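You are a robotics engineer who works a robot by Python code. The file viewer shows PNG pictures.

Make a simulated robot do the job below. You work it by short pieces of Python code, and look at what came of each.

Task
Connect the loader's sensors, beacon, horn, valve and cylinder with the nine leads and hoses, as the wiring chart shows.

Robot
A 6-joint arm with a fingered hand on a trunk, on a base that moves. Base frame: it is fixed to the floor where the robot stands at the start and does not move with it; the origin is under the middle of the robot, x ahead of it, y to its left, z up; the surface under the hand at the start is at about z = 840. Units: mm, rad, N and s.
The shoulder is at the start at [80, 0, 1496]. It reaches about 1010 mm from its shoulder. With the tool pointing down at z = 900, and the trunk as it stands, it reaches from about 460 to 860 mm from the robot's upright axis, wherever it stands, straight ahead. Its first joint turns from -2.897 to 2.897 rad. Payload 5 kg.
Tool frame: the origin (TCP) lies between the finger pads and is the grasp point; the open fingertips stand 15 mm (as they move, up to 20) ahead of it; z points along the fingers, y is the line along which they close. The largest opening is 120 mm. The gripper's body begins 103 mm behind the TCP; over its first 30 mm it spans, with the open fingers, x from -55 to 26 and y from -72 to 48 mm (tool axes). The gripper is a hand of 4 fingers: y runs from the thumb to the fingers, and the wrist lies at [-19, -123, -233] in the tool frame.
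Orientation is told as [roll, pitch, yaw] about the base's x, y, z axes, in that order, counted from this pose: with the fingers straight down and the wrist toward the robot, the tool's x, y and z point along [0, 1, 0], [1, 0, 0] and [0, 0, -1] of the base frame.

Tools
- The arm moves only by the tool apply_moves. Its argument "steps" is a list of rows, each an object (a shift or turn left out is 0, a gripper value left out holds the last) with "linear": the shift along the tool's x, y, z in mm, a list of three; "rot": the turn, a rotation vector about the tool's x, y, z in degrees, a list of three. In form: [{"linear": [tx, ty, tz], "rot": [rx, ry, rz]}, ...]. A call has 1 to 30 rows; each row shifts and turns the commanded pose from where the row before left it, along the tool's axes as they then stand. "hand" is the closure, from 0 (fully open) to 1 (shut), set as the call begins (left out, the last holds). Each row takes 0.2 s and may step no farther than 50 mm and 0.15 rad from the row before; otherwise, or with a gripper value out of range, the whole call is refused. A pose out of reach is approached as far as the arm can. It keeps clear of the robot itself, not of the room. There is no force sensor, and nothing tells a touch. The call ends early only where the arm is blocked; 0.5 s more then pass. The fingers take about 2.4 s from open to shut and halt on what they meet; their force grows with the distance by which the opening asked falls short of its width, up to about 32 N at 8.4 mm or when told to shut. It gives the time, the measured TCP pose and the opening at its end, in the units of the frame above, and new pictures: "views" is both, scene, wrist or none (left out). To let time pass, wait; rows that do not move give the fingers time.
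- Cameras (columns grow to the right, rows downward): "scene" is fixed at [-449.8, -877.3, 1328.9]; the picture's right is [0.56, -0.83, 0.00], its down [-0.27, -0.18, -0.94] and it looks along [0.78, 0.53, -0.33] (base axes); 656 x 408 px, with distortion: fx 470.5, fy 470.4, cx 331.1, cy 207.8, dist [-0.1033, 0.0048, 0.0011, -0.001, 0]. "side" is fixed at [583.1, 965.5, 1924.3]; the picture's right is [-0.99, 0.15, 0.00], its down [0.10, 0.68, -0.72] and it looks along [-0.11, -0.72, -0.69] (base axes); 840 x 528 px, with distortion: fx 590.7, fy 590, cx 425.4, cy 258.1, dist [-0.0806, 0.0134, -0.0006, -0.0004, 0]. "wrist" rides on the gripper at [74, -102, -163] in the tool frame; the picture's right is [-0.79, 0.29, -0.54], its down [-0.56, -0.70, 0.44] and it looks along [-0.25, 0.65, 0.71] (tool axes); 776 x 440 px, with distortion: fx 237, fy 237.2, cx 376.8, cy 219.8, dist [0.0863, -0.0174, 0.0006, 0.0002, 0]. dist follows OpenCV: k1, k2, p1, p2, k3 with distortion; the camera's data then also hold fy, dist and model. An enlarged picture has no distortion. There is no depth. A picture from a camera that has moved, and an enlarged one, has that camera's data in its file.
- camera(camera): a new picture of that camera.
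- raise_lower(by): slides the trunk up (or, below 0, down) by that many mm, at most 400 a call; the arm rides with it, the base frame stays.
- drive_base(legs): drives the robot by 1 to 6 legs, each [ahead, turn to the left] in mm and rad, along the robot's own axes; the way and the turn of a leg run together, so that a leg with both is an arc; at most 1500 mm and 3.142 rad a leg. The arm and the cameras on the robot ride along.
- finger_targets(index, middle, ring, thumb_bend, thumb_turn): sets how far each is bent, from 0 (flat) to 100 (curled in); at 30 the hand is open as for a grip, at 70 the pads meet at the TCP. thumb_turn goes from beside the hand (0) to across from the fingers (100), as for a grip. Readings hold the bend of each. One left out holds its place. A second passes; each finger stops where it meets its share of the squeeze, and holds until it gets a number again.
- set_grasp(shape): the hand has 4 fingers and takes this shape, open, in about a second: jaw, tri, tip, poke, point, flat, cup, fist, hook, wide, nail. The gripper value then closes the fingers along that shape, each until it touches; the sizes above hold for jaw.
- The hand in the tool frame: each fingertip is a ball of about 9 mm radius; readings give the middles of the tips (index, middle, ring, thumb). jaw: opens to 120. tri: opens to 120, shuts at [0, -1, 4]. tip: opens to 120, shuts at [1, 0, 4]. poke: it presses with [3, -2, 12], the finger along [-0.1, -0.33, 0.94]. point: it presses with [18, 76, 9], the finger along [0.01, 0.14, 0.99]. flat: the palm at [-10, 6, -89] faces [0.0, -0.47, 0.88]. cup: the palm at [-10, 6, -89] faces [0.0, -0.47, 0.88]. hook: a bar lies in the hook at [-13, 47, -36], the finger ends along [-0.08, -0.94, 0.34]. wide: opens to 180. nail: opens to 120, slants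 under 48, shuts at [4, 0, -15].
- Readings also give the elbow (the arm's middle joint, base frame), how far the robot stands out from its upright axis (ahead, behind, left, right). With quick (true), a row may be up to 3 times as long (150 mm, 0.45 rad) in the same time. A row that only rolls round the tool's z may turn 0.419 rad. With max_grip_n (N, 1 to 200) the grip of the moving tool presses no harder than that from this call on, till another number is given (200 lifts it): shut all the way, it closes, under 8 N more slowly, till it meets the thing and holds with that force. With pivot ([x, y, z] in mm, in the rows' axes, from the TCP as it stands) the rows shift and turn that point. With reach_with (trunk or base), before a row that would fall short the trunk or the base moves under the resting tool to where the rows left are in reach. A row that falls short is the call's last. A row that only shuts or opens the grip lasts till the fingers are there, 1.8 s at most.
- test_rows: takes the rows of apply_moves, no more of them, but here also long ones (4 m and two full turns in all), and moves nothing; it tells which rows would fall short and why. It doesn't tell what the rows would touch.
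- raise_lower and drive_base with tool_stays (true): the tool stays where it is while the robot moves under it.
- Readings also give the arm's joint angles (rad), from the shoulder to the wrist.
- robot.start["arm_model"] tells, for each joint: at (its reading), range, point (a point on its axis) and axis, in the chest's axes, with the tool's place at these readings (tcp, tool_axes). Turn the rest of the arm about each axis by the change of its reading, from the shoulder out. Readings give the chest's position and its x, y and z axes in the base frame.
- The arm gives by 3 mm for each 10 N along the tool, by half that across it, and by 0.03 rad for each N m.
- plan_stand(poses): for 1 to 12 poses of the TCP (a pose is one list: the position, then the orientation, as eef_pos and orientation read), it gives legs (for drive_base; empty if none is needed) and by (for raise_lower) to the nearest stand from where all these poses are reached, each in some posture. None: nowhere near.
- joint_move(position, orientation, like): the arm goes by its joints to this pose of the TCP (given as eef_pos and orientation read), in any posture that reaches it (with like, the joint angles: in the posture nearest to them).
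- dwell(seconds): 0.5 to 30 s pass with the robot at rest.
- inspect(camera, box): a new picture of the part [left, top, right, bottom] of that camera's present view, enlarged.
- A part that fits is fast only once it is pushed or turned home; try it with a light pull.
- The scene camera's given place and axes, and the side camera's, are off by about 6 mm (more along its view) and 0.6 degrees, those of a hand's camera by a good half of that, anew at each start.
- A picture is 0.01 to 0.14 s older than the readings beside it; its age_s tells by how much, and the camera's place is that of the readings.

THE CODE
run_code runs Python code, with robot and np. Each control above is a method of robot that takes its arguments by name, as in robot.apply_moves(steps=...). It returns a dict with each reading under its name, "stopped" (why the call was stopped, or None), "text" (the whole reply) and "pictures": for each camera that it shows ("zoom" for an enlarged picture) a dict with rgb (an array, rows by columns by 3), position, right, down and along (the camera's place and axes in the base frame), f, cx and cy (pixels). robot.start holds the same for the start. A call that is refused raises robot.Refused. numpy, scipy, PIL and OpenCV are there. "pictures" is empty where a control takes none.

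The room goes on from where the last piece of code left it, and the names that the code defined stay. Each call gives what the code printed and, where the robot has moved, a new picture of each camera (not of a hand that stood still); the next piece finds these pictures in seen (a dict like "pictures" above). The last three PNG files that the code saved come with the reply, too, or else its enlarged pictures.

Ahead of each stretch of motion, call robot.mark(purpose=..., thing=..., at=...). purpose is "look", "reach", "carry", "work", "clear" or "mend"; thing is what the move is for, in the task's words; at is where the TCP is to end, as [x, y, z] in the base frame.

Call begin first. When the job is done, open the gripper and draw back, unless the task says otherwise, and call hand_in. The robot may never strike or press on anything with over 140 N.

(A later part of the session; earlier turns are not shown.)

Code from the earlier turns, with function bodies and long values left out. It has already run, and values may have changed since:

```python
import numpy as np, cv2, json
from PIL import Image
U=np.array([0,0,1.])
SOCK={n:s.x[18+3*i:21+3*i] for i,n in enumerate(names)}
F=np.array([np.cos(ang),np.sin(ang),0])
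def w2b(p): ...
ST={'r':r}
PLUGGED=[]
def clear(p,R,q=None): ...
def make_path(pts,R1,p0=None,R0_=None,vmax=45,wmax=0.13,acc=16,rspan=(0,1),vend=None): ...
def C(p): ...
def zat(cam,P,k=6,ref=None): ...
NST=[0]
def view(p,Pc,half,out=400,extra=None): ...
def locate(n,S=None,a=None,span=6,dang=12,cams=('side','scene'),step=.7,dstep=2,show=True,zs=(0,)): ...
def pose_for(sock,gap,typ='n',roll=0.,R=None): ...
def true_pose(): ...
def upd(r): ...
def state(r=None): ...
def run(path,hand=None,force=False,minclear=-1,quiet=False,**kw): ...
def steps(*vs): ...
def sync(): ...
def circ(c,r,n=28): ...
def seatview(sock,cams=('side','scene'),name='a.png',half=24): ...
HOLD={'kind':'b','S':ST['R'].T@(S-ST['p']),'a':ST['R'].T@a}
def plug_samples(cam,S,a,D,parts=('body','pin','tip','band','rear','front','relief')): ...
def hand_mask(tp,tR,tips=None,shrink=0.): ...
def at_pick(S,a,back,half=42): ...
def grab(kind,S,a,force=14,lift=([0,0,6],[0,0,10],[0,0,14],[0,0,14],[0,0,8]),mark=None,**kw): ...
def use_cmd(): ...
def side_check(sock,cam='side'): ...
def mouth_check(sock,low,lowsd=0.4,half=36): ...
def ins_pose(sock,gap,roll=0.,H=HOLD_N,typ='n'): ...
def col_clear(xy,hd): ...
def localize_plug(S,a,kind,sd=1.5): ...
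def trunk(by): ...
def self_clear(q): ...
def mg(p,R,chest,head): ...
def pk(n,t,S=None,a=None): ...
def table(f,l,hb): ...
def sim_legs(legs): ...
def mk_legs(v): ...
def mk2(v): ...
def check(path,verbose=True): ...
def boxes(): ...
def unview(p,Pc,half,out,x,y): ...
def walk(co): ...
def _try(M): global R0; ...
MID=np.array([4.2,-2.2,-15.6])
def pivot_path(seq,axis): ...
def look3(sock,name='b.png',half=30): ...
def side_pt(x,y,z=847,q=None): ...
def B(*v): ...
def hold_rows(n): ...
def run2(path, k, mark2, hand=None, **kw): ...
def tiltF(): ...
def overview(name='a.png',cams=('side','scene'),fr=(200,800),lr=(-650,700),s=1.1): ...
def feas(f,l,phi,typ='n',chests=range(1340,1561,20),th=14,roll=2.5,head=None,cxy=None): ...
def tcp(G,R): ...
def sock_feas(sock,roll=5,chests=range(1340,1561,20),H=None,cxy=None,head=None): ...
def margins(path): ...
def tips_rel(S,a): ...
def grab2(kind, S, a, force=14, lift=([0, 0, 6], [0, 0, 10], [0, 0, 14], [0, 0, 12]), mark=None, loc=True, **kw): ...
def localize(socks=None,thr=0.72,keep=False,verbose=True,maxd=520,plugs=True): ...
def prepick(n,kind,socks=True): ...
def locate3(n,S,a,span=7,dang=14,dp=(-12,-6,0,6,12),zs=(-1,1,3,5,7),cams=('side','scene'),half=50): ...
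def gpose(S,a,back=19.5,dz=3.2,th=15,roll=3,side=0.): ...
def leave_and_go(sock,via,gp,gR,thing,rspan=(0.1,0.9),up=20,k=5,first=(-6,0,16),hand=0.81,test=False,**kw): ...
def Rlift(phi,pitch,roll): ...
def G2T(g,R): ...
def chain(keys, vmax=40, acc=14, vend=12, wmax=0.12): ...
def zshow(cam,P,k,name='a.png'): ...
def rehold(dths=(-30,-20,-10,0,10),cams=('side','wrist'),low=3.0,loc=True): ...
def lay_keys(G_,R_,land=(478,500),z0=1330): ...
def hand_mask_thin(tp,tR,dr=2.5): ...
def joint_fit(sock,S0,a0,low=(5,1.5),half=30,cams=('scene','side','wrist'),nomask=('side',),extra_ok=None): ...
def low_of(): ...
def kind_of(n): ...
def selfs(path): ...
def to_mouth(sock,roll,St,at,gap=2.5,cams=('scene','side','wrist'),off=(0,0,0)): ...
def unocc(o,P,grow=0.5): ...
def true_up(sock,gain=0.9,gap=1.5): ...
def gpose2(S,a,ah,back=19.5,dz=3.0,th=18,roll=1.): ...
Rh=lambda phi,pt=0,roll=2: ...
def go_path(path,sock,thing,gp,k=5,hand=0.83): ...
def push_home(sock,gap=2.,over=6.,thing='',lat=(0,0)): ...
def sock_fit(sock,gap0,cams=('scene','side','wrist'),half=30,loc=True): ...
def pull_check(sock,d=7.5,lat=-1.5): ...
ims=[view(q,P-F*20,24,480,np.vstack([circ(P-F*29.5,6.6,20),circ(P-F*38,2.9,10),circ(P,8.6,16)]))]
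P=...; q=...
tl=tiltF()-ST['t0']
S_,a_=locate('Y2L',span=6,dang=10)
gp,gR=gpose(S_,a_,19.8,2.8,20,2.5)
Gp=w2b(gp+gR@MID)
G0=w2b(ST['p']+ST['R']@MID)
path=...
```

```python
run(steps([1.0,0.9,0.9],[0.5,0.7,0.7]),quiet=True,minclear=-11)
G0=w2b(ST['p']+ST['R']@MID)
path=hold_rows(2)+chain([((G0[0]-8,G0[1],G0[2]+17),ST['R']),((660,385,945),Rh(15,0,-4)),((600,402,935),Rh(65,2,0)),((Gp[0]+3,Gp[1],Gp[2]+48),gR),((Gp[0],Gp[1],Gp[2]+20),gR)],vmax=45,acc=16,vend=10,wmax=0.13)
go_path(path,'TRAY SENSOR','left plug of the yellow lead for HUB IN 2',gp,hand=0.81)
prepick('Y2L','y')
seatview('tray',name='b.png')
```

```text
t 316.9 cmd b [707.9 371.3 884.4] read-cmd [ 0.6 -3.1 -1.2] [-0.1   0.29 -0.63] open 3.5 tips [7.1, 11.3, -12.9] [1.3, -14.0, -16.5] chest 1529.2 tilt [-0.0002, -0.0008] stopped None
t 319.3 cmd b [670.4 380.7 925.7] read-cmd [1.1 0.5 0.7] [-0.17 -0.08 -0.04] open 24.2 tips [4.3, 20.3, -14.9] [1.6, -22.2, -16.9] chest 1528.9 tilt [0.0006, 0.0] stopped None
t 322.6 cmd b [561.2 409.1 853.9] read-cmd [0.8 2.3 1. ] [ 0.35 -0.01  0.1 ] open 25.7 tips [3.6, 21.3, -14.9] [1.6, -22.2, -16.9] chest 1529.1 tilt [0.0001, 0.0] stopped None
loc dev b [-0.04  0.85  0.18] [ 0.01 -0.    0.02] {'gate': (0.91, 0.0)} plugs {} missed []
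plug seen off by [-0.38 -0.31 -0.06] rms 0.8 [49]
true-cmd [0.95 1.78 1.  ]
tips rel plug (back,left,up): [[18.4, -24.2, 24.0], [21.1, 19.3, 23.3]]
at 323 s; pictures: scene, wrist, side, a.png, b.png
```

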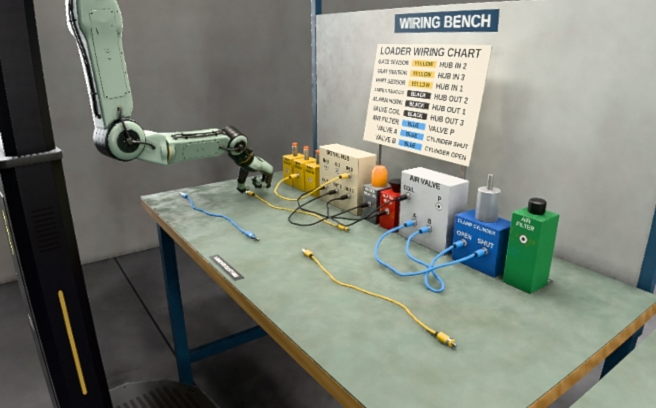

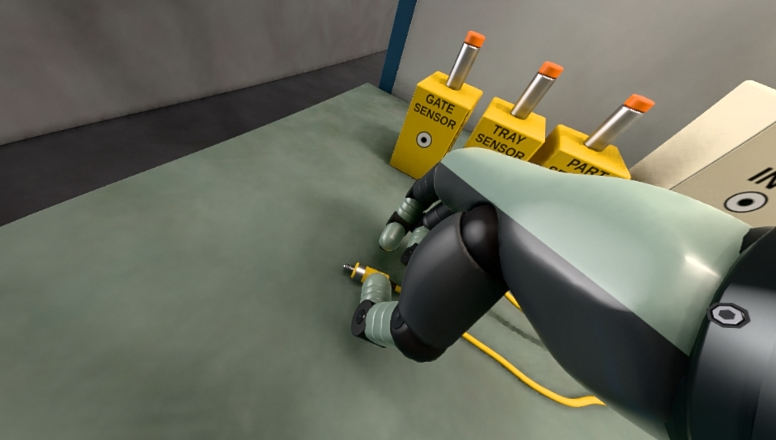

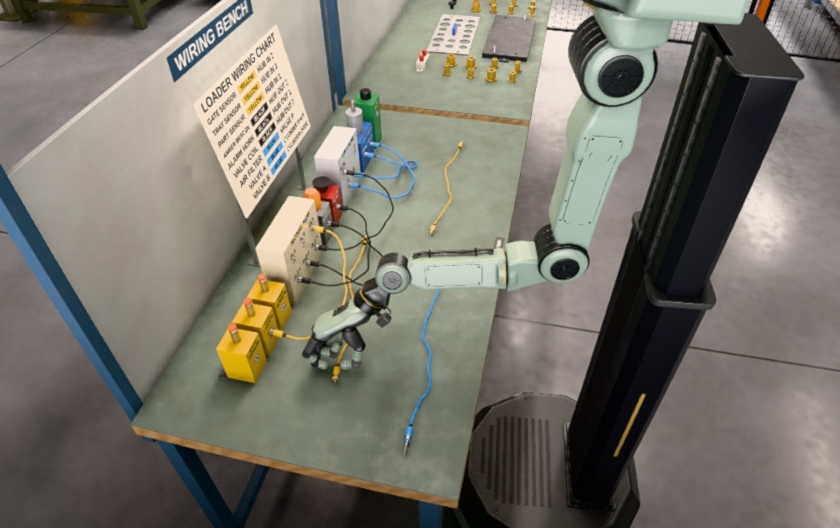

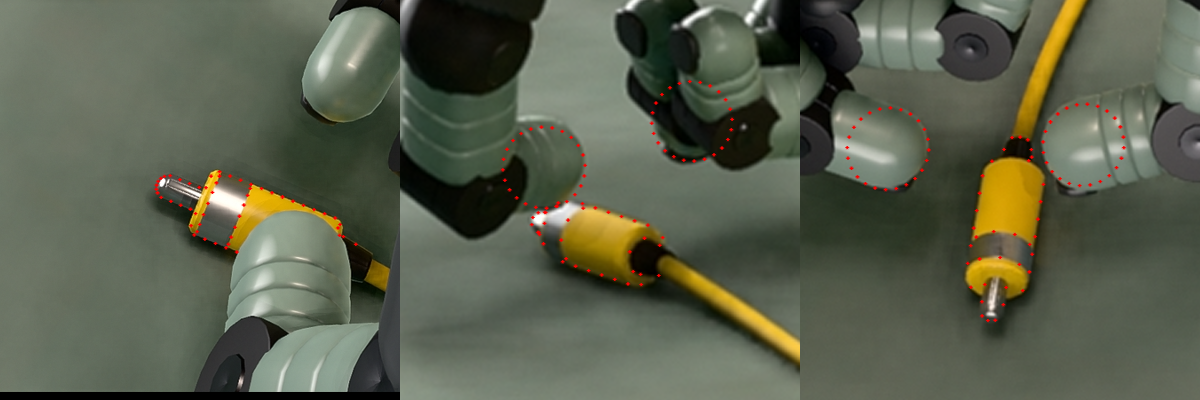

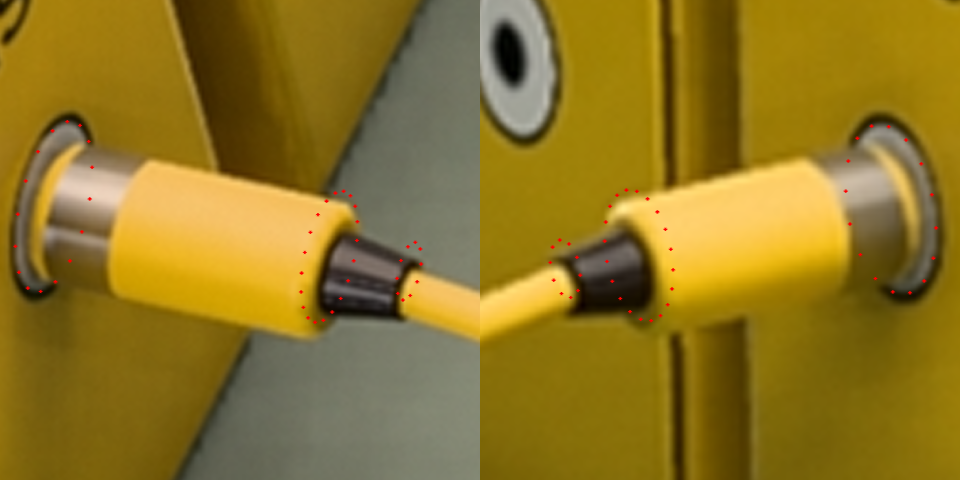

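```python
sync()
gp,gR=gpose(S_,a_,19.8,2.4,20,2.5)
run(make_path([gp+U*8,gp],gR,acc=10,vend=6),minclear=-3,quiet=True)
ok=grab2('y',S_,a_,14,lift=([0,0,6],[-1,3,9],[-1,6,9]),mark=dict(purpose='carry',thing='yellow lead plug to HUB IN 2, the lead drawn out and laid toward the sensors',at=(SOCK['in2']-F*20).tolist()),zprior=(3.2,1.2))
if ok:
    path=chain([((545,490,892),Rlift(98,10,4)),((530,570,965),Rlift(84,24,12)),((535,600,1090),Rlift(62,42,24)),((545,590,1215),Rlift(44,56,30)),((548,572,1322),Rlift(36,60,30))],vmax=30,acc=10,vend=6)
    print(check(path),margins(path),selfs(path)); print([w2b(p+R@MID).round(0).tolist() for p,R in path])
```

```text
true-cmd [0.95 1.78 1.  ] [0.22 0.07 0.15]
t 323.6 cmd b [561.2 409.1 833.5] read-cmd [ 1.8 -0.2  1.4] [-0.18  0.29 -0.5 ] open 26.0 tips [3.6, 21.3, -14.9] [2.7, -21.9, -17.9] chest 1529.1 tilt [-0.0002, 0.0001] stopped None
t 325.7 cmd b [561.2 409.1 833.5] read-cmd [ 1.5 -0.4  1.1] [-0.29  0.27 -0.39] open 7.4 tips [4.9, 10.6, -14.9] [3.5, -15.9, -17.7] chest 1529.0 tilt [-0.0001, 0.0] stopped None
t 326.7 cmd b [559.2 418.1 857.5] read-cmd [ 0.3 -0.4  0.1] [-0.35  0.26 -0.39] open 7.5 tips [4.9, 10.6, -14.9] [2.4, -15.8, -17.9] chest 1529.0 tilt [0.0, 0.0001] stopped None
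loc dev b [-0.25 -0.77 -0.7 ] [-0.01  0.02 -0.02] {'gate': (0.9, 0.1)} plugs {} missed []
in hand: back 20.1 low 3.23 y -2.50 theta 20.3 yaw -3.9 rms 0.61 ['scene', 'side', 'wrist'] [25, 54, 42] sd [0.06 0.05 0.1 ] [0.16 0.24]
23 rows; ik True margin 0.50 maxdq 0.26 self 73 clear [(24.5, 'table', 'ttip'), (78.7, 'plug_tray', 'rMCP'), (105.8, 'sens', 'iPIP'), (187.3, 'stalk', 'iPIP')] qend [-0.93  0.11  2.07 -1.39 -1.11  1.95]
(np.True_, [(24.5, 'table', 'ttip'), (78.7, 'plug_tray', 'rMCP'), (105.8, 'sens', 'iPIP'), (187.3, 'stalk', 'iPIP')]) [(2, 0.99), (2, 0.99), (2, 0.99), (2, 0.97), (2, 0.95), (2, 0.92), (2, 0.9), (2, 0.87), (2, 0.84), (2, 0.82), (2, 0.8), (2, 0.79), (2, 0.77), (2, 0.75), (2, 0.73), (2, 0.71), (2, 0.67), (2, 0.63), (2, 0.59), (2, 0.55), (2, 0.53), (2, 0.51), (2, 0.5)] [87, 88, 88, 87, 85, 82, 77, 74, 72, 73, 76, 81, 84, 86, 88, 91, 93, 96, 99, 101, 103, 104, 105]
[[556.0, 423.0, 874.0], [553.0, 439.0, 876.0], [549.0, 464.0, 883.0], [545.0, 490.0, 892.0], [540.0, 515.0, 906.0], [535.0, 537.0, 923.0], [532.0, 557.0, 943.0], [530.0, 571.0, 967.0], [530.0, 581.0, 994.0], [531.0, 589.0, 1021.0], [533.0, 595.0, 1048.0], [534.0, 599.0, 1076.0], [536.0, 600.0, 1105.0], [538.0, 599.0, 1133.0], [541.0, 596.0, 1161.0], [543.0, 593.0, 1189.0], [545.0, 590.0, 1217.0], [546.0, 586.0, 1246.0], [547.0, 582.0, 1272.0], [548.0, 578.0, 1293.0], [548.0, 575.0, 1308.0], [548.0, 573.0, 1318.0], [548.0, 572.0, 1322.0]]
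at 327 s; pictures: scene, wrist, side, a.png
```

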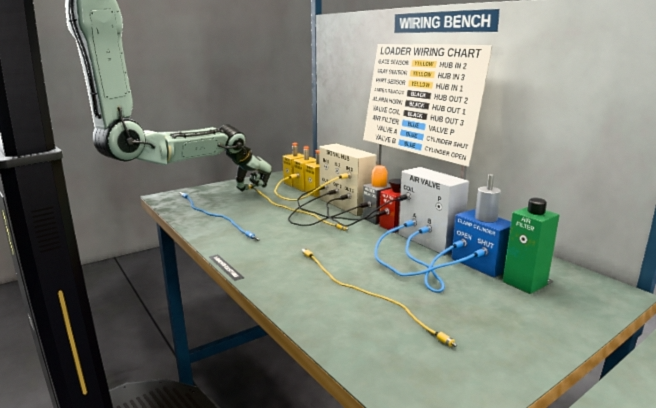

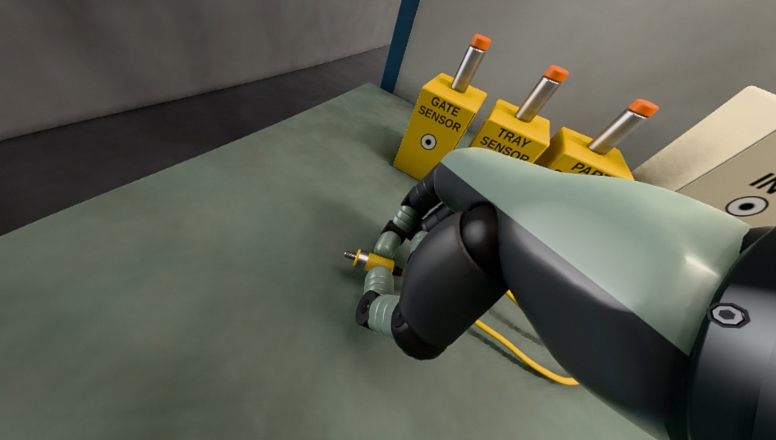

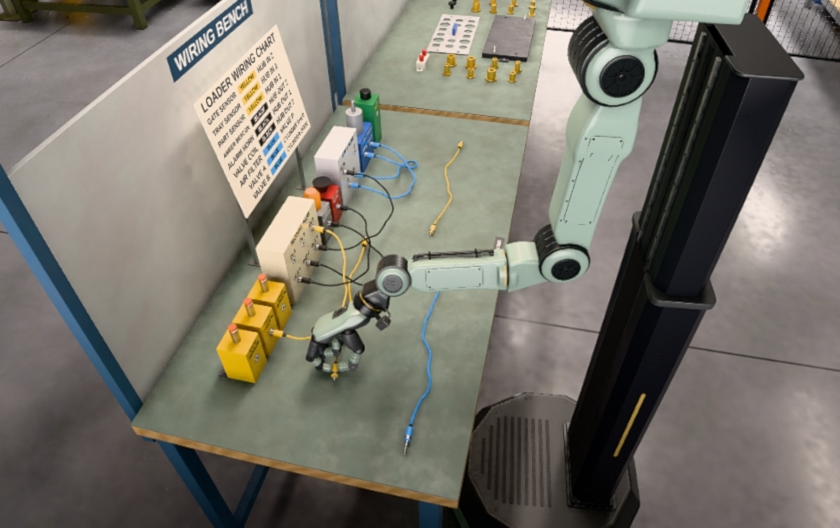

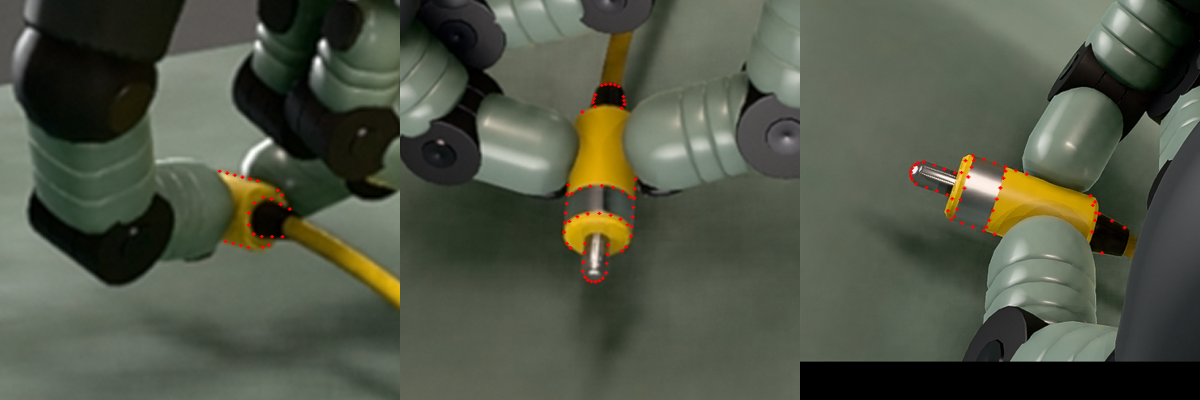

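```python
run(path[:12],max_grip_n=18,quiet=True)
zshow('scene',B(580,280,920),2.6,'a.png'); zshow('side',B(570,250,860),3,'b.png');
```

```text
t 330.3 cmd b [ 544.9  605.7 1065.8] read-cmd [ 0.7  0.3 -2.9] [ 0.04 -0.18  0.02] open 5.9 tips [4.8, 10.5, -14.5] [3.5, -15.9, -16.9] chest 1529.0 tilt [0.0001, 0.0] stopped None
at 330 s; pictures: scene, wrist, side, a.png, b.png
```

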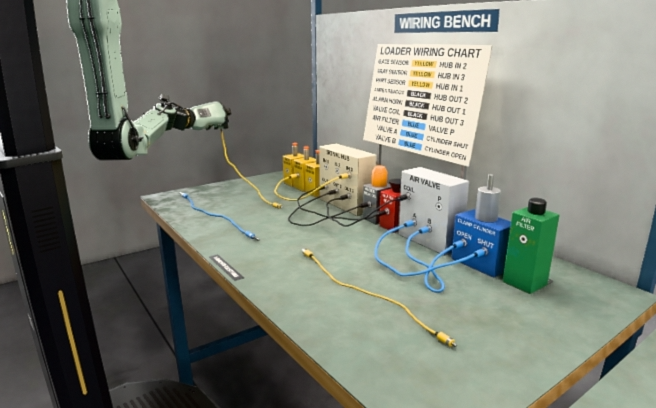

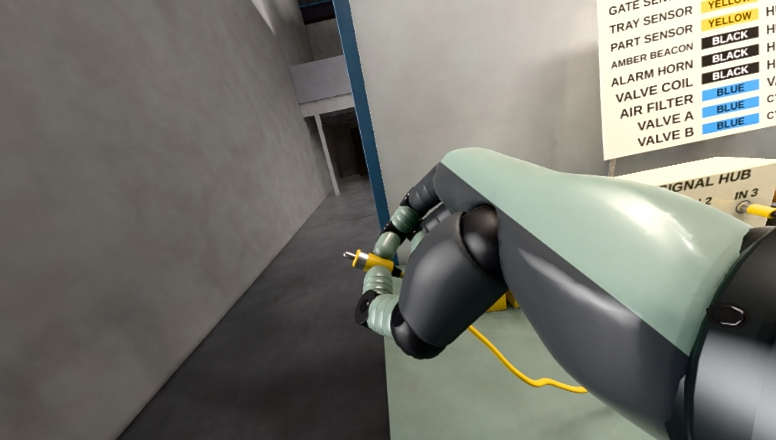

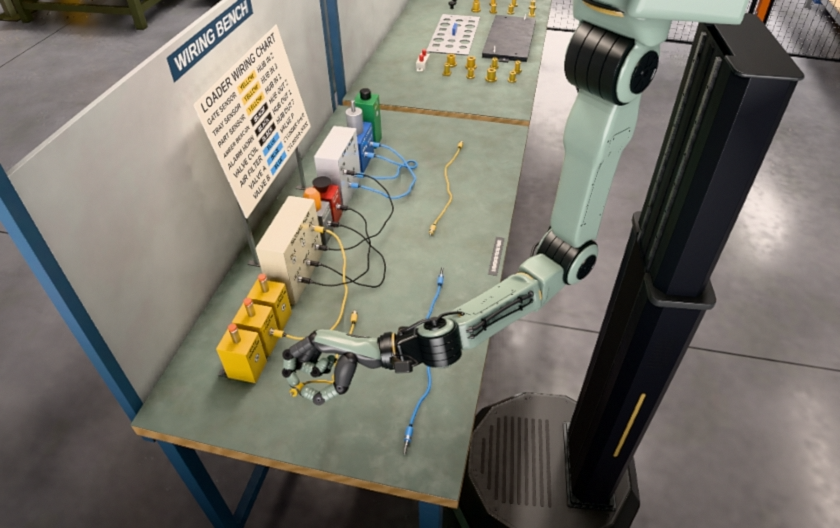

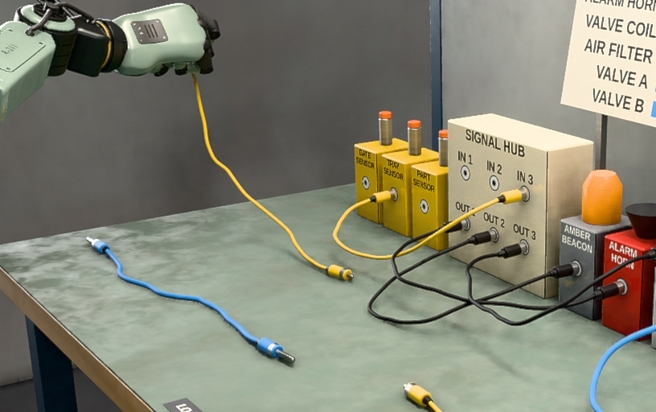

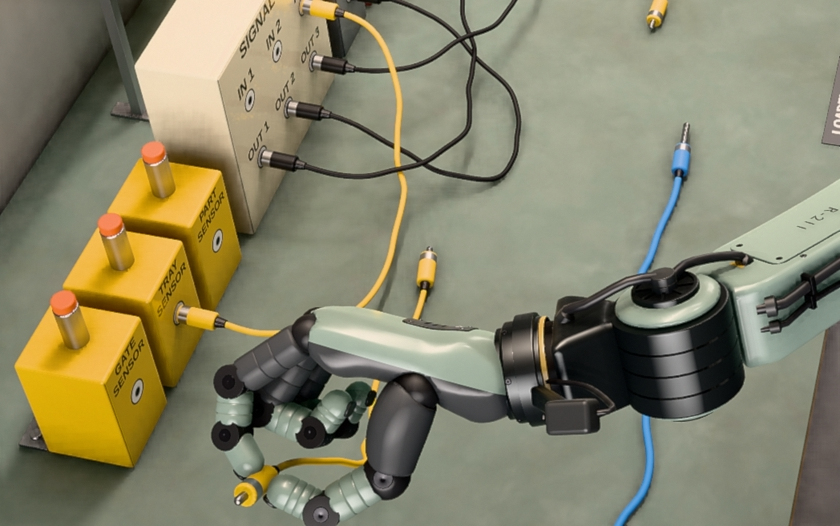

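```python
for roll in (0,-4,-8):
    p1,R1=pose_for('in2',-12,'n',roll); print(roll,round(mg(p1,R1,ST['chest'],ST['head']),2),clear(p1,R1)[:3])
p_,R_=pose_for('in2',26,'n',-5); G_=w2b(p_+R_@MID)
up=chain([((543,598,1190),Rlift(48,54,29)),((548,588,1270),Rlift(39,60,30)),((548,578,1318),Rlift(35,60,30))],vmax=28,acc=10,vend=6)
run(up,quiet=True)
path=chain([((540,548,1298),Rlift(28,58,28)),((545,440,1255),Rlift(20,52,22)),((565,322,1185),Rlift(10,42,14)),((608,G_[1]+72,1080),Rlift(2,24,8)),((G_[0]-24,G_[1]+12,G_[2]+22),R_),(tuple(G_),R_)],vmax=28,acc=10,vend=8)
print(margins(path),selfs(path))
zshow('scene',B(560,480,1080),2.2,'a.png');
```

```text
0 0.52 [(-0.2, 'plug_in3', 'iDIP'), (7.9, 'hub', 'tIP'), (53.6, 'plug_out2', 'itip')]
-4 0.52 [(2.0, 'plug_in3', 'iDIP'), (7.9, 'hub', 'tIP'), (51.2, 'plug_out1', 'tIP')]
-8 0.52 [(4.7, 'plug_in3', 'iDIP'), (7.9, 'hub', 'tIP'), (48.0, 'plug_out1', 'tIP')]
t 333.2 cmd b [ 562.9  581.1 1312.1] read-cmd [-0.2  0.3 -1.1] [ 0.12  0.09 -0.06] open 5.8 tips [4.8, 10.5, -14.5] [3.5, -15.9, -16.9] chest 1529.0 tilt [0.0002, 0.0002] stopped None
[(2, 0.54), (2, 0.55), (2, 0.54), (2, 0.51), (2, 0.48), (2, 0.45), (2, 0.43), (2, 0.42), (2, 0.41), (2, 0.4), (2, 0.4), (2, 0.41), (2, 0.43), (2, 0.45), (4, 0.48), (4, 0.47), (4, 0.47), (4, 0.46), (4, 0.43), (4, 0.39), (4, 0.36), (4, 0.38), (4, 0.44), (4, 0.47), (4, 0.48)] [105, 105, 103, 100, 97, 94, 91, 89, 86, 85, 83, 82, 83, 85, 87, 89, 93, 98, 106, 117, 128, 136, 140, 145, 147]
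at 334 s; pictures: scene, wrist, side, a.png
```

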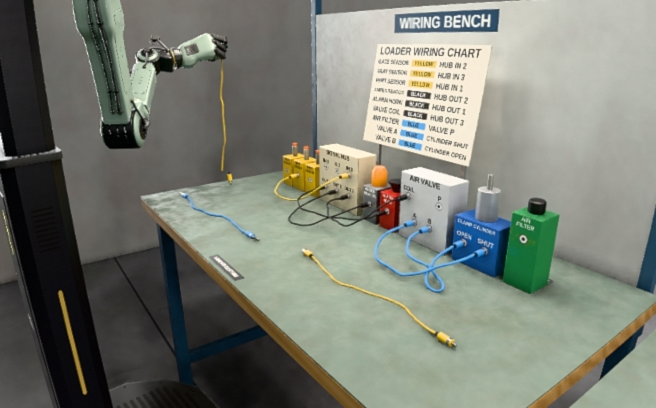

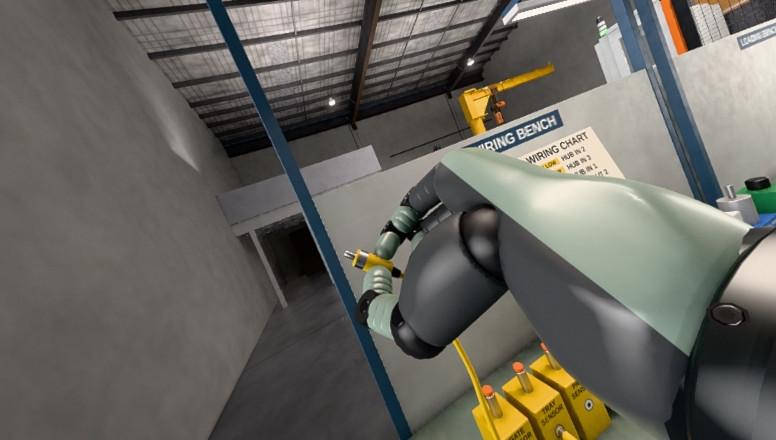

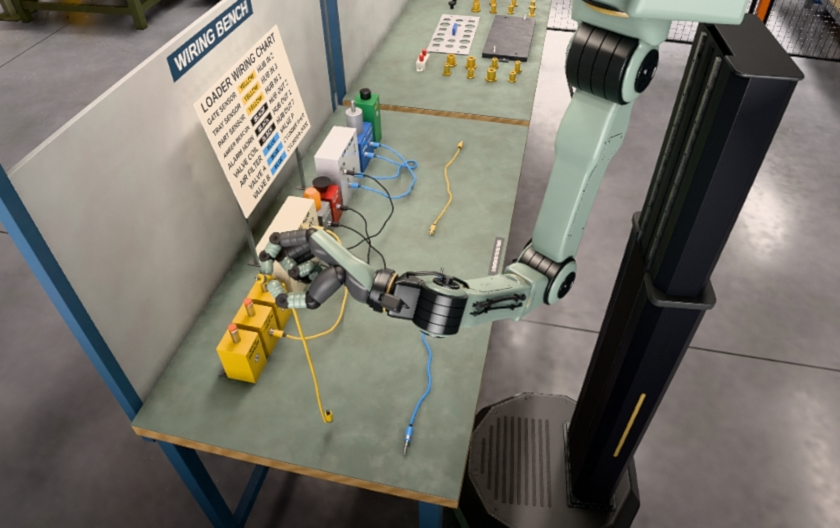

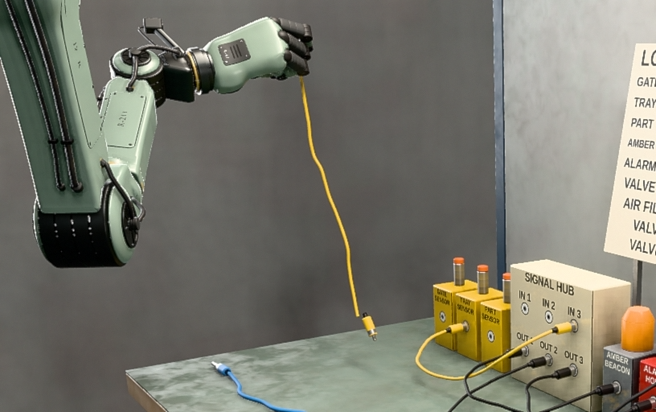

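```python
run(path[:13],quiet=True)
zshow('scene',B(540,420,1000),2.2,'a.png'); zshow('side',B(520,450,860),3,'b.png');
```

```text
t 339.5 cmd b [ 583.1  299.9 1158.5] read-cmd [-1.6  0.1  1.4] [-0.   -0.02 -0.37] open 4.3 tips [4.6, 9.8, -14.9] [3.8, -15.1, -16.0] chest 1529.1 tilt [-0.0002, 0.0002] stopped None
at 340 s; pictures: scene, wrist, side, a.png, b.png
```

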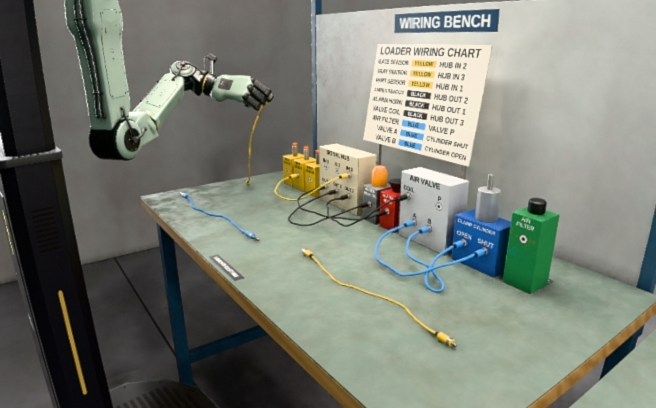

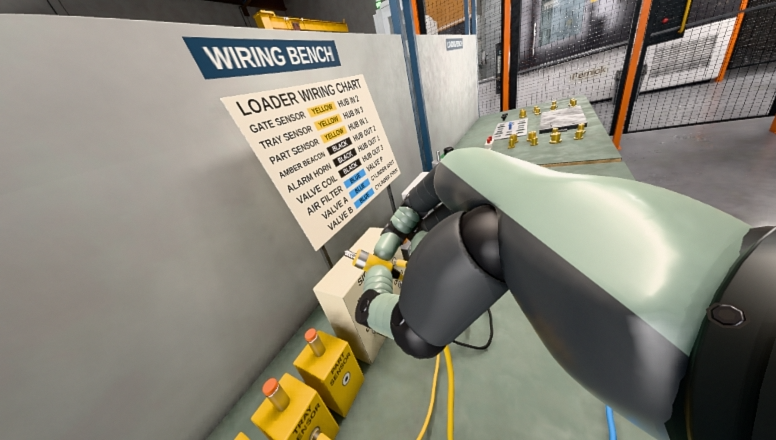

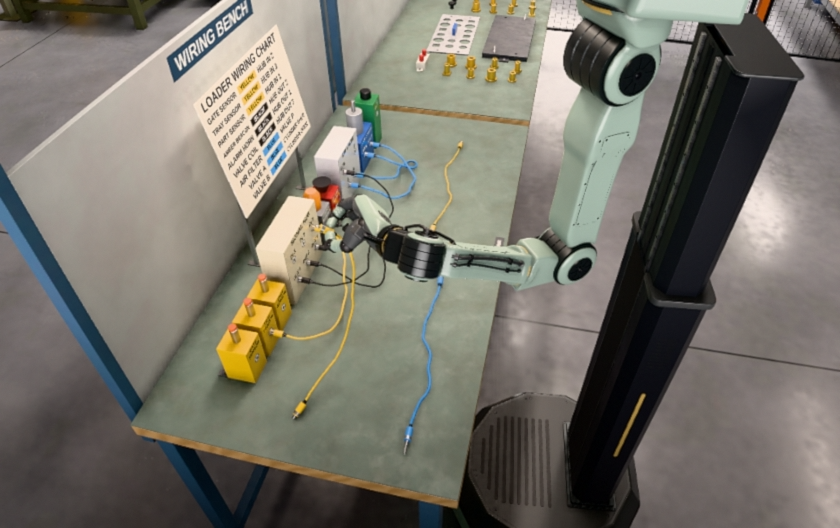

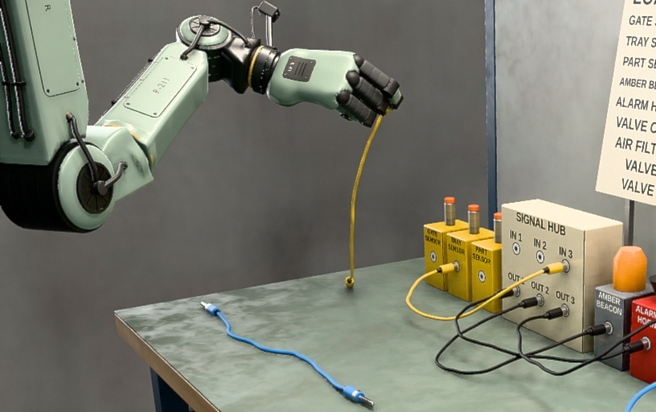

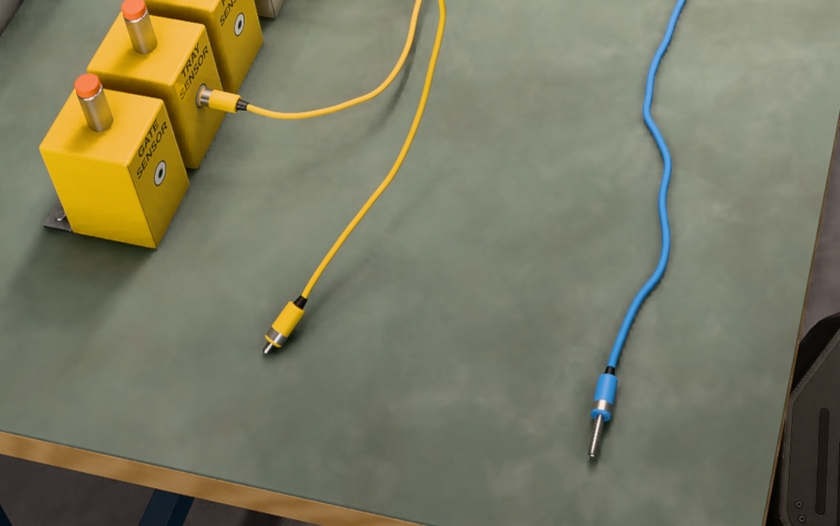

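```python
p_,R_=pose_for('in2',26,'n',-7); G_=w2b(p_+R_@MID)
path=chain([((604,G_[1]+76,1085),Rlift(2,24,9)),((G_[0]-24,G_[1]+12,G_[2]+22),R_),(tuple(G_),R_)],vmax=30,acc=12,vend=8)
run(path,max_grip_n=21)
St_,at_=rehold(dths=(-15,12),low=4.0,cams=('wrist',))
St_,at_=joint_fit('in2',St_,at_)
```

```text
13 rows; ik True margin 0.36 maxdq 0.11 self 84 clear [(14.8, 'plug_in3', 'iDIP'), (45.9, 'hub', 'tIP'), (51.6, 'plug_out1', 'tIP'), (128.6, 'sens', 'tIP')] qend [-0.05  0.25  1.43 -0.83 -1.53  1.88]
t 343.9 cmd b [668.6 134.5 947.4] read-cmd [ 0.7 -1.9  1.2] [-0.12  0.06 -0.13] open 5.1 tips [6.0, 10.0, -15.0] [2.4, -16.1, -17.6] chest 1529.0 tilt [0.0001, 0.0] stopped None
loc dev b [-0.3  -0.7  -0.33] [-0.05 -0.1   0.06] {'in1': (0.86, 0.4), 'in2': (0.77, 0.5)} plugs {'in3': (0.52, 0.63), 'out1': (0.64, 1.15), 'out2': (0.55, 0.51), 'out3': (0.57, 0.83)} missed []
coarse 3.59 -9.0
in hand: back 20.8 low 4.57 y -3.19 theta 10.4 yaw -2.2 rms 0.55 ['wrist'] [52] sd [0.13 0.28 0.39] [0.37 0.42]
theta 9.9 yaw -2.6 rms 0.57 [18, 3, 51] tip-socket [-25.96  -2.23   3.28] axis L 0.1 U 10.4
at 344 s; pictures: scene, wrist, side, a.png
```

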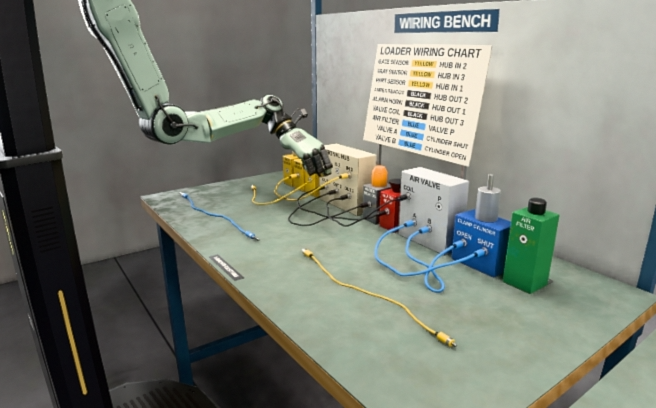

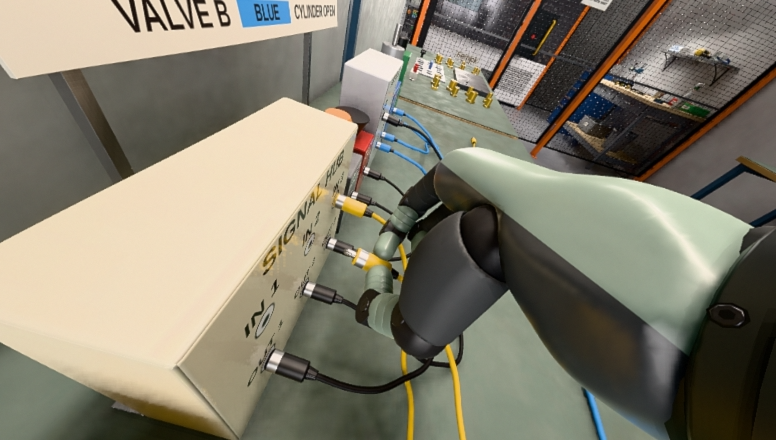

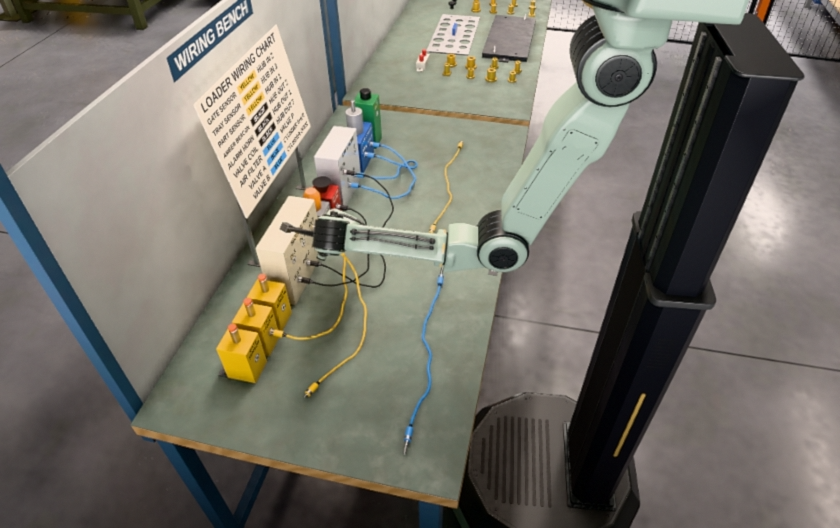

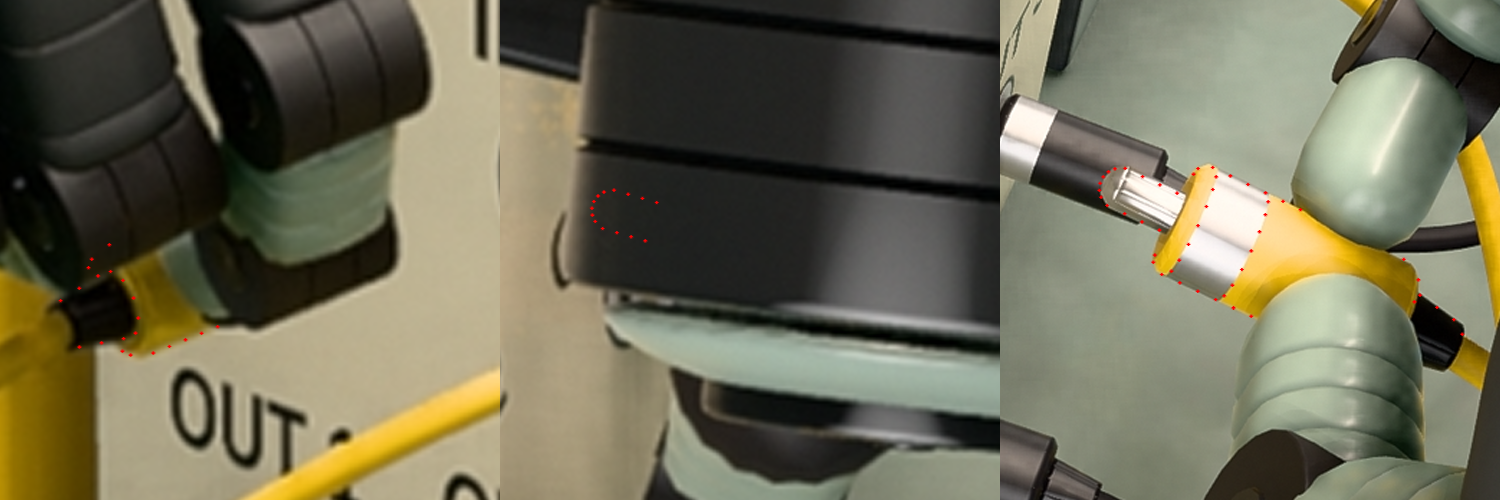

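```python
St_,at_=to_mouth('in2',-7,St_,at_,gap=3.5,cams=('scene','wrist'),off=(0,0.3,-0.5))
```

```text
low,back (5.19, 20.7)
true-cmd [-1.   -2.32 -0.36] [-0.19 -0.1   0.02]
seated clear [(5.0, 'plug_in3', 'iDIP'), (8.7, 'hub', 'iPIP'), (50.8, 'plug_out1', 'tIP')]
t 345.6 cmd b [687.6 134.9 948.8] read-cmd [-1.5  2.   3.5] [ 0.07  0.12 -0.28] open 5.1 tips [6.0, 10.0, -15.0] [2.4, -16.1, -17.6] chest 1529.0 tilt [0.0, -0.0001] stopped None
loc dev b [-0.51 -0.32  0.41] [-0.01  0.01 -0.01] {} plugs {'in3': (0.56, 0.07)} missed []
pose from command
theta 9.2 yaw -2.1 rms 0.67 [23, 51] tip-socket [-3.32  0.71  0.6 ] axis L -0.4 U 0.8
at 346 s; pictures: scene, wrist, side, a.png
```

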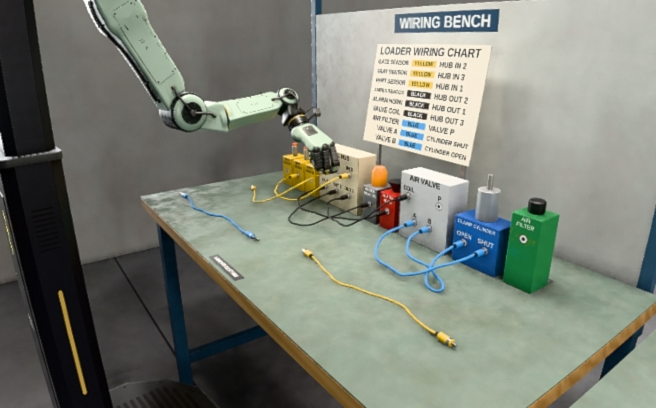

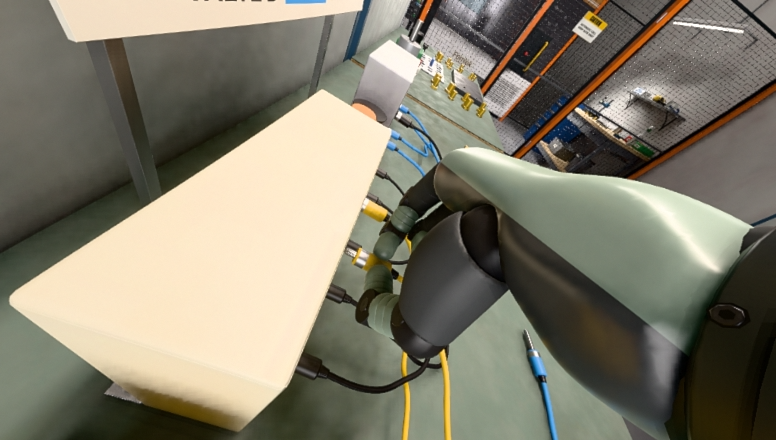

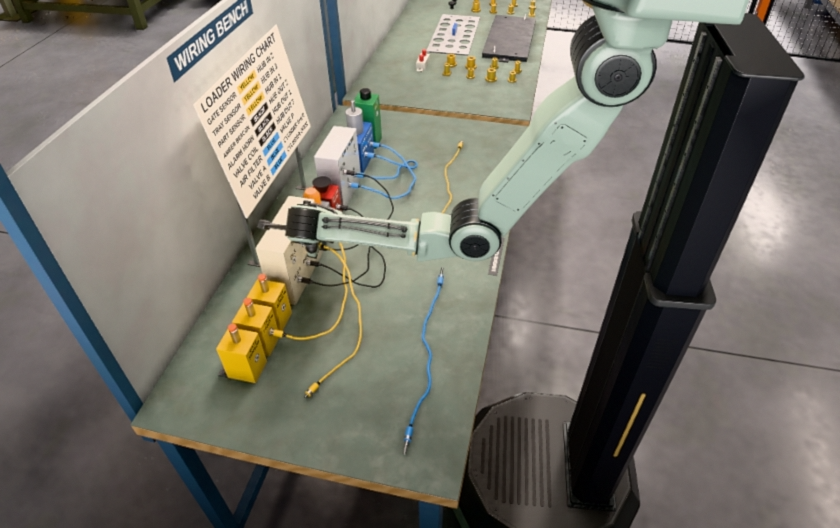

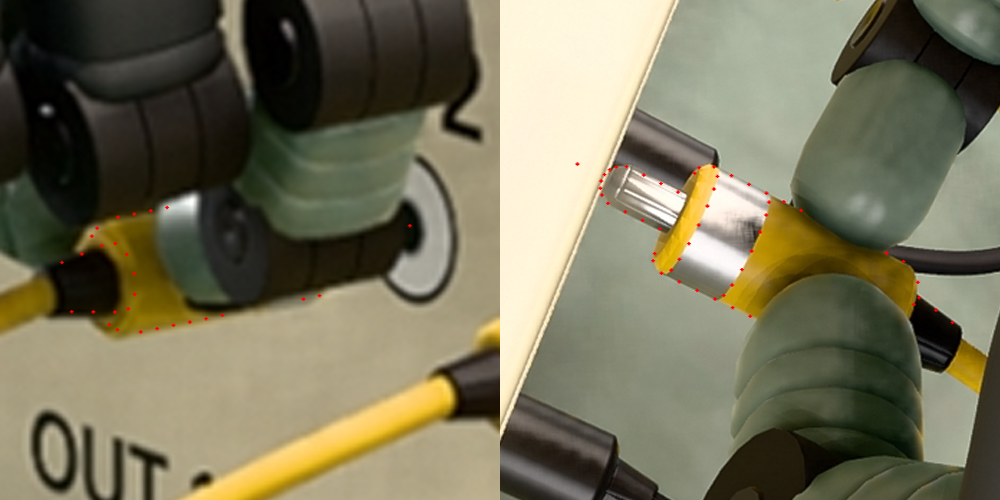

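```python
Z_,ob=localize(thr=0.62); tp,tR=true_pose(); print('true-cmd',w2b(tp-ST['p']).round(2))
St_,at_=joint_fit('in2',St_,at_,cams=('scene','wrist'))
HS_=(HOLD['S'],HOLD['a']); HOLD['S'],HOLD['a']=St_,at_; print(low_of())
```

```text
loc dev b [-0.51 -0.32  0.41] [-0.01  0.01 -0.01] {} plugs {'in3': (0.57, 0.07)} missed []
true-cmd [-1.44  0.4   1.49]
theta 9.2 yaw -2.0 rms 0.64 [34, 51] tip-socket [-5.06 -0.06  0.78] axis L -0.6 U 0.8
(5.86, 20.5)
at 346 s; pictures: a.png
```

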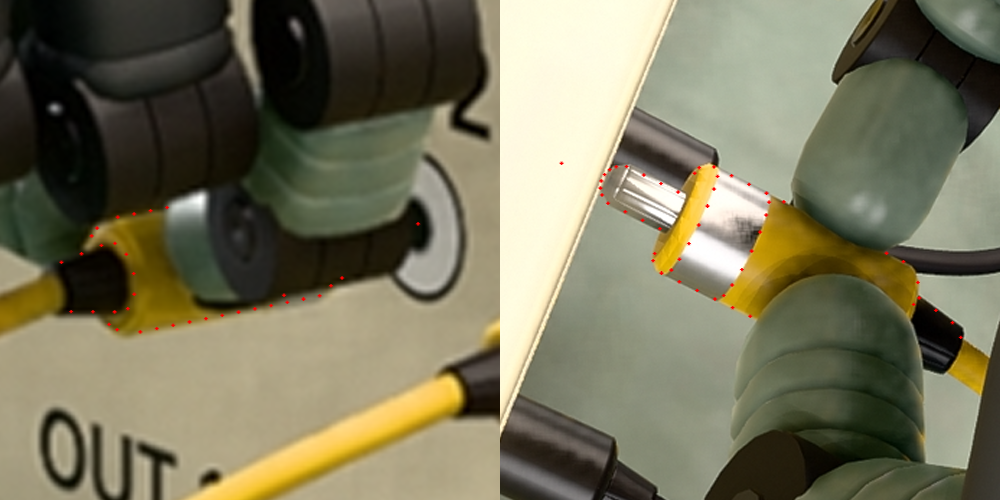

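```python
def push_home(sock,gap=2.,over=6.,thing='',lat=(0,0),comp=1.6,guard=-0.00075):
    robot.mark(purpose='work',thing=thing,at=(ST['p']+F*(gap+10)).tolist())
    t0=tiltF(); f0=np.array(ST['r']['fingertips'])[[0,3]]
    run(steps([gap*0.5,lat[0],lat[1]],[gap*0.5+0.5,0,0],[1.7,0,0],[1.6,0,0]),quiet=True,minclear=-4)
    df=np.abs(np.array(ST['r']['fingertips'])[[0,3]]-f0).max()
    print('tilt change',round(tiltF()-t0,4),'finger change',df.round(1)); ST['t0']=t0
    if tiltF()-t0<guard or df>3.2: print('RESISTANCE AT MOUTH'); look3(sock); return False
    n=5; d=(6.2+over)/n
    run(steps(*[[d,comp*w,0] for w in (0.2,0.3,0.3,0.2,0)]),quiet=True,minclear=-10)
    print('tilt change',round(tiltF()-t0,4)); ST['over']=over
    use_cmd(); ST['dev'][NST[0]]*=0; look3(sock); return True
push_home('in2',4.8,8.0,'yellow lead plug into HUB IN 2',lat=(0.1,-0.6))
```

```text
t 346.8 cmd b [696.2 135.  948.2] read-cmd [-0.4  1.2  1.4] [ 0.06  0.06 -0.16] open 5.1 tips [5.1, 9.0, -15.0] [2.4, -16.1, -17.6] chest 1529.1 tilt [-0.0001, 0.0002] stopped None
tilt change -0.0002 finger change 1.0
t 348.3 cmd b [710.4 136.6 948.2] read-cmd [-4.9  0.9  2.9] [ 0.06  0.06 -0.33] open 3.1 tips [5.2, 10.8, -13.2] [1.3, -13.4, -17.5] chest 1528.1 tilt [-0.0014, 0.0001] stopped None
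tilt change -0.0014
at 348 s; pictures: scene, wrist, side, b.png
```

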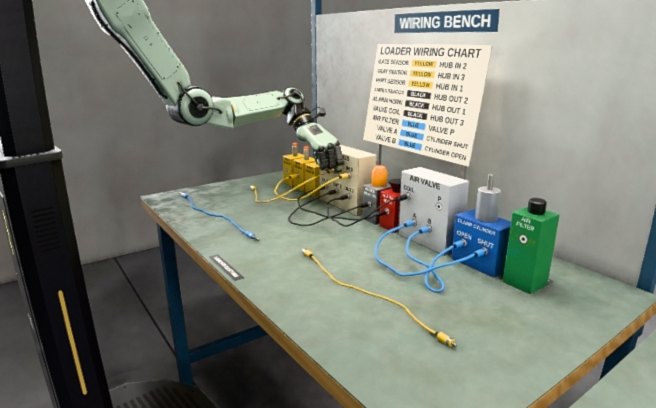

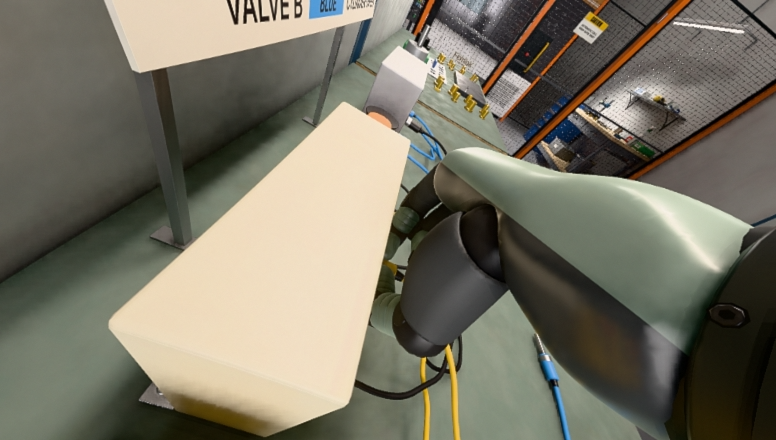

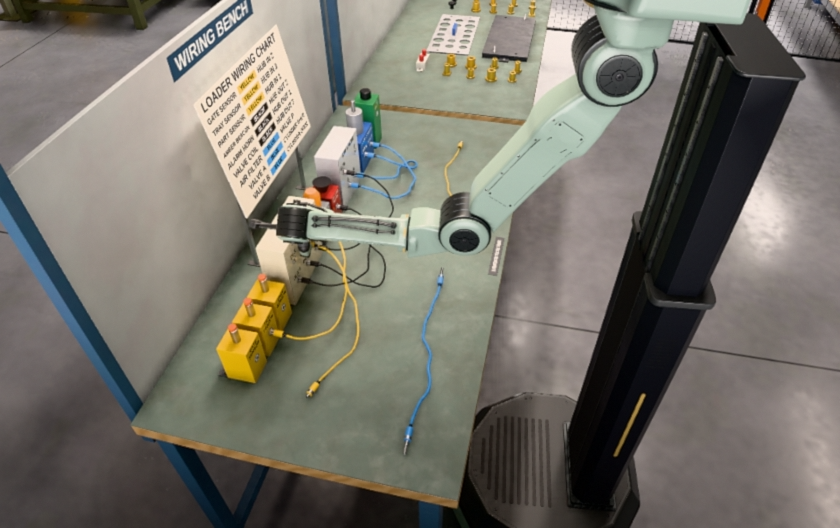

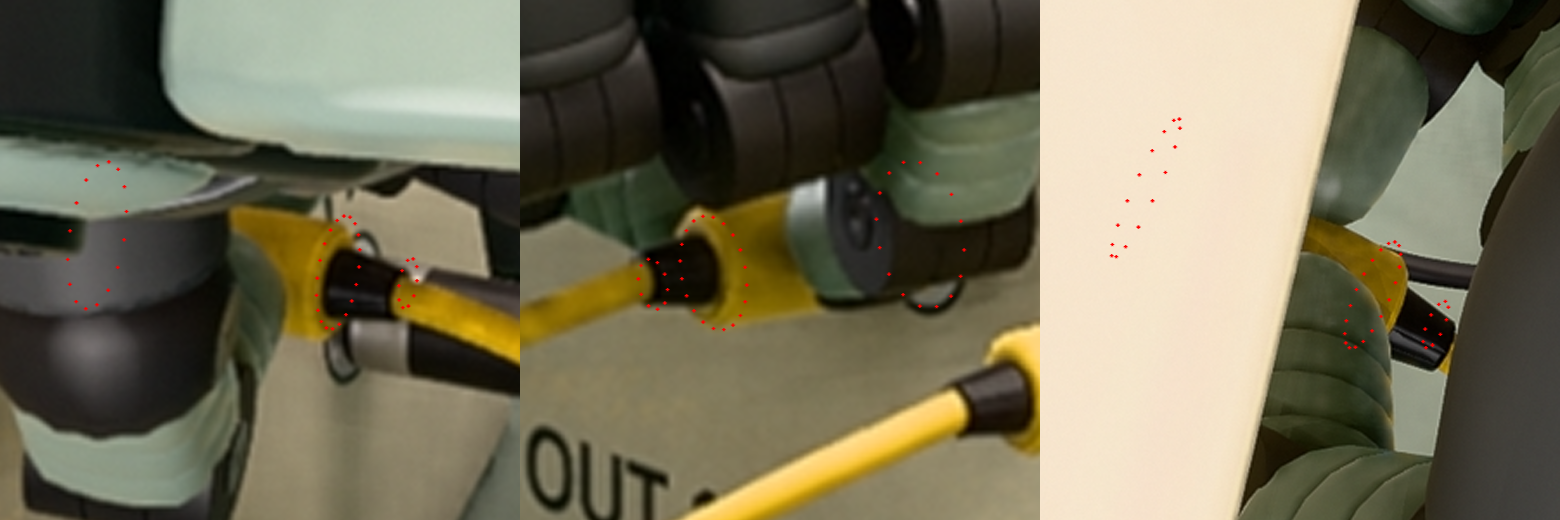

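```python
pull_check('in2',8.5,lat=-3.0)
zp=C(zat('side',B(590,490,847))); Image.fromarray(zp['rgb']).save('a.png')
```

```text
t 349.1 cmd b [701.9 133.6 948.2] read-cmd [4.1 3.8 3.1] [ 0.17 -0.11  0.15] open 2.8 tips [5.1, 10.0, -14.1] [3.4, -14.9, -15.7] chest 1528.7 tilt [0.0007, 0.0002] stopped None
tilt change 0.0005
at 349 s; pictures: scene, wrist, side, b.png, a.png
```

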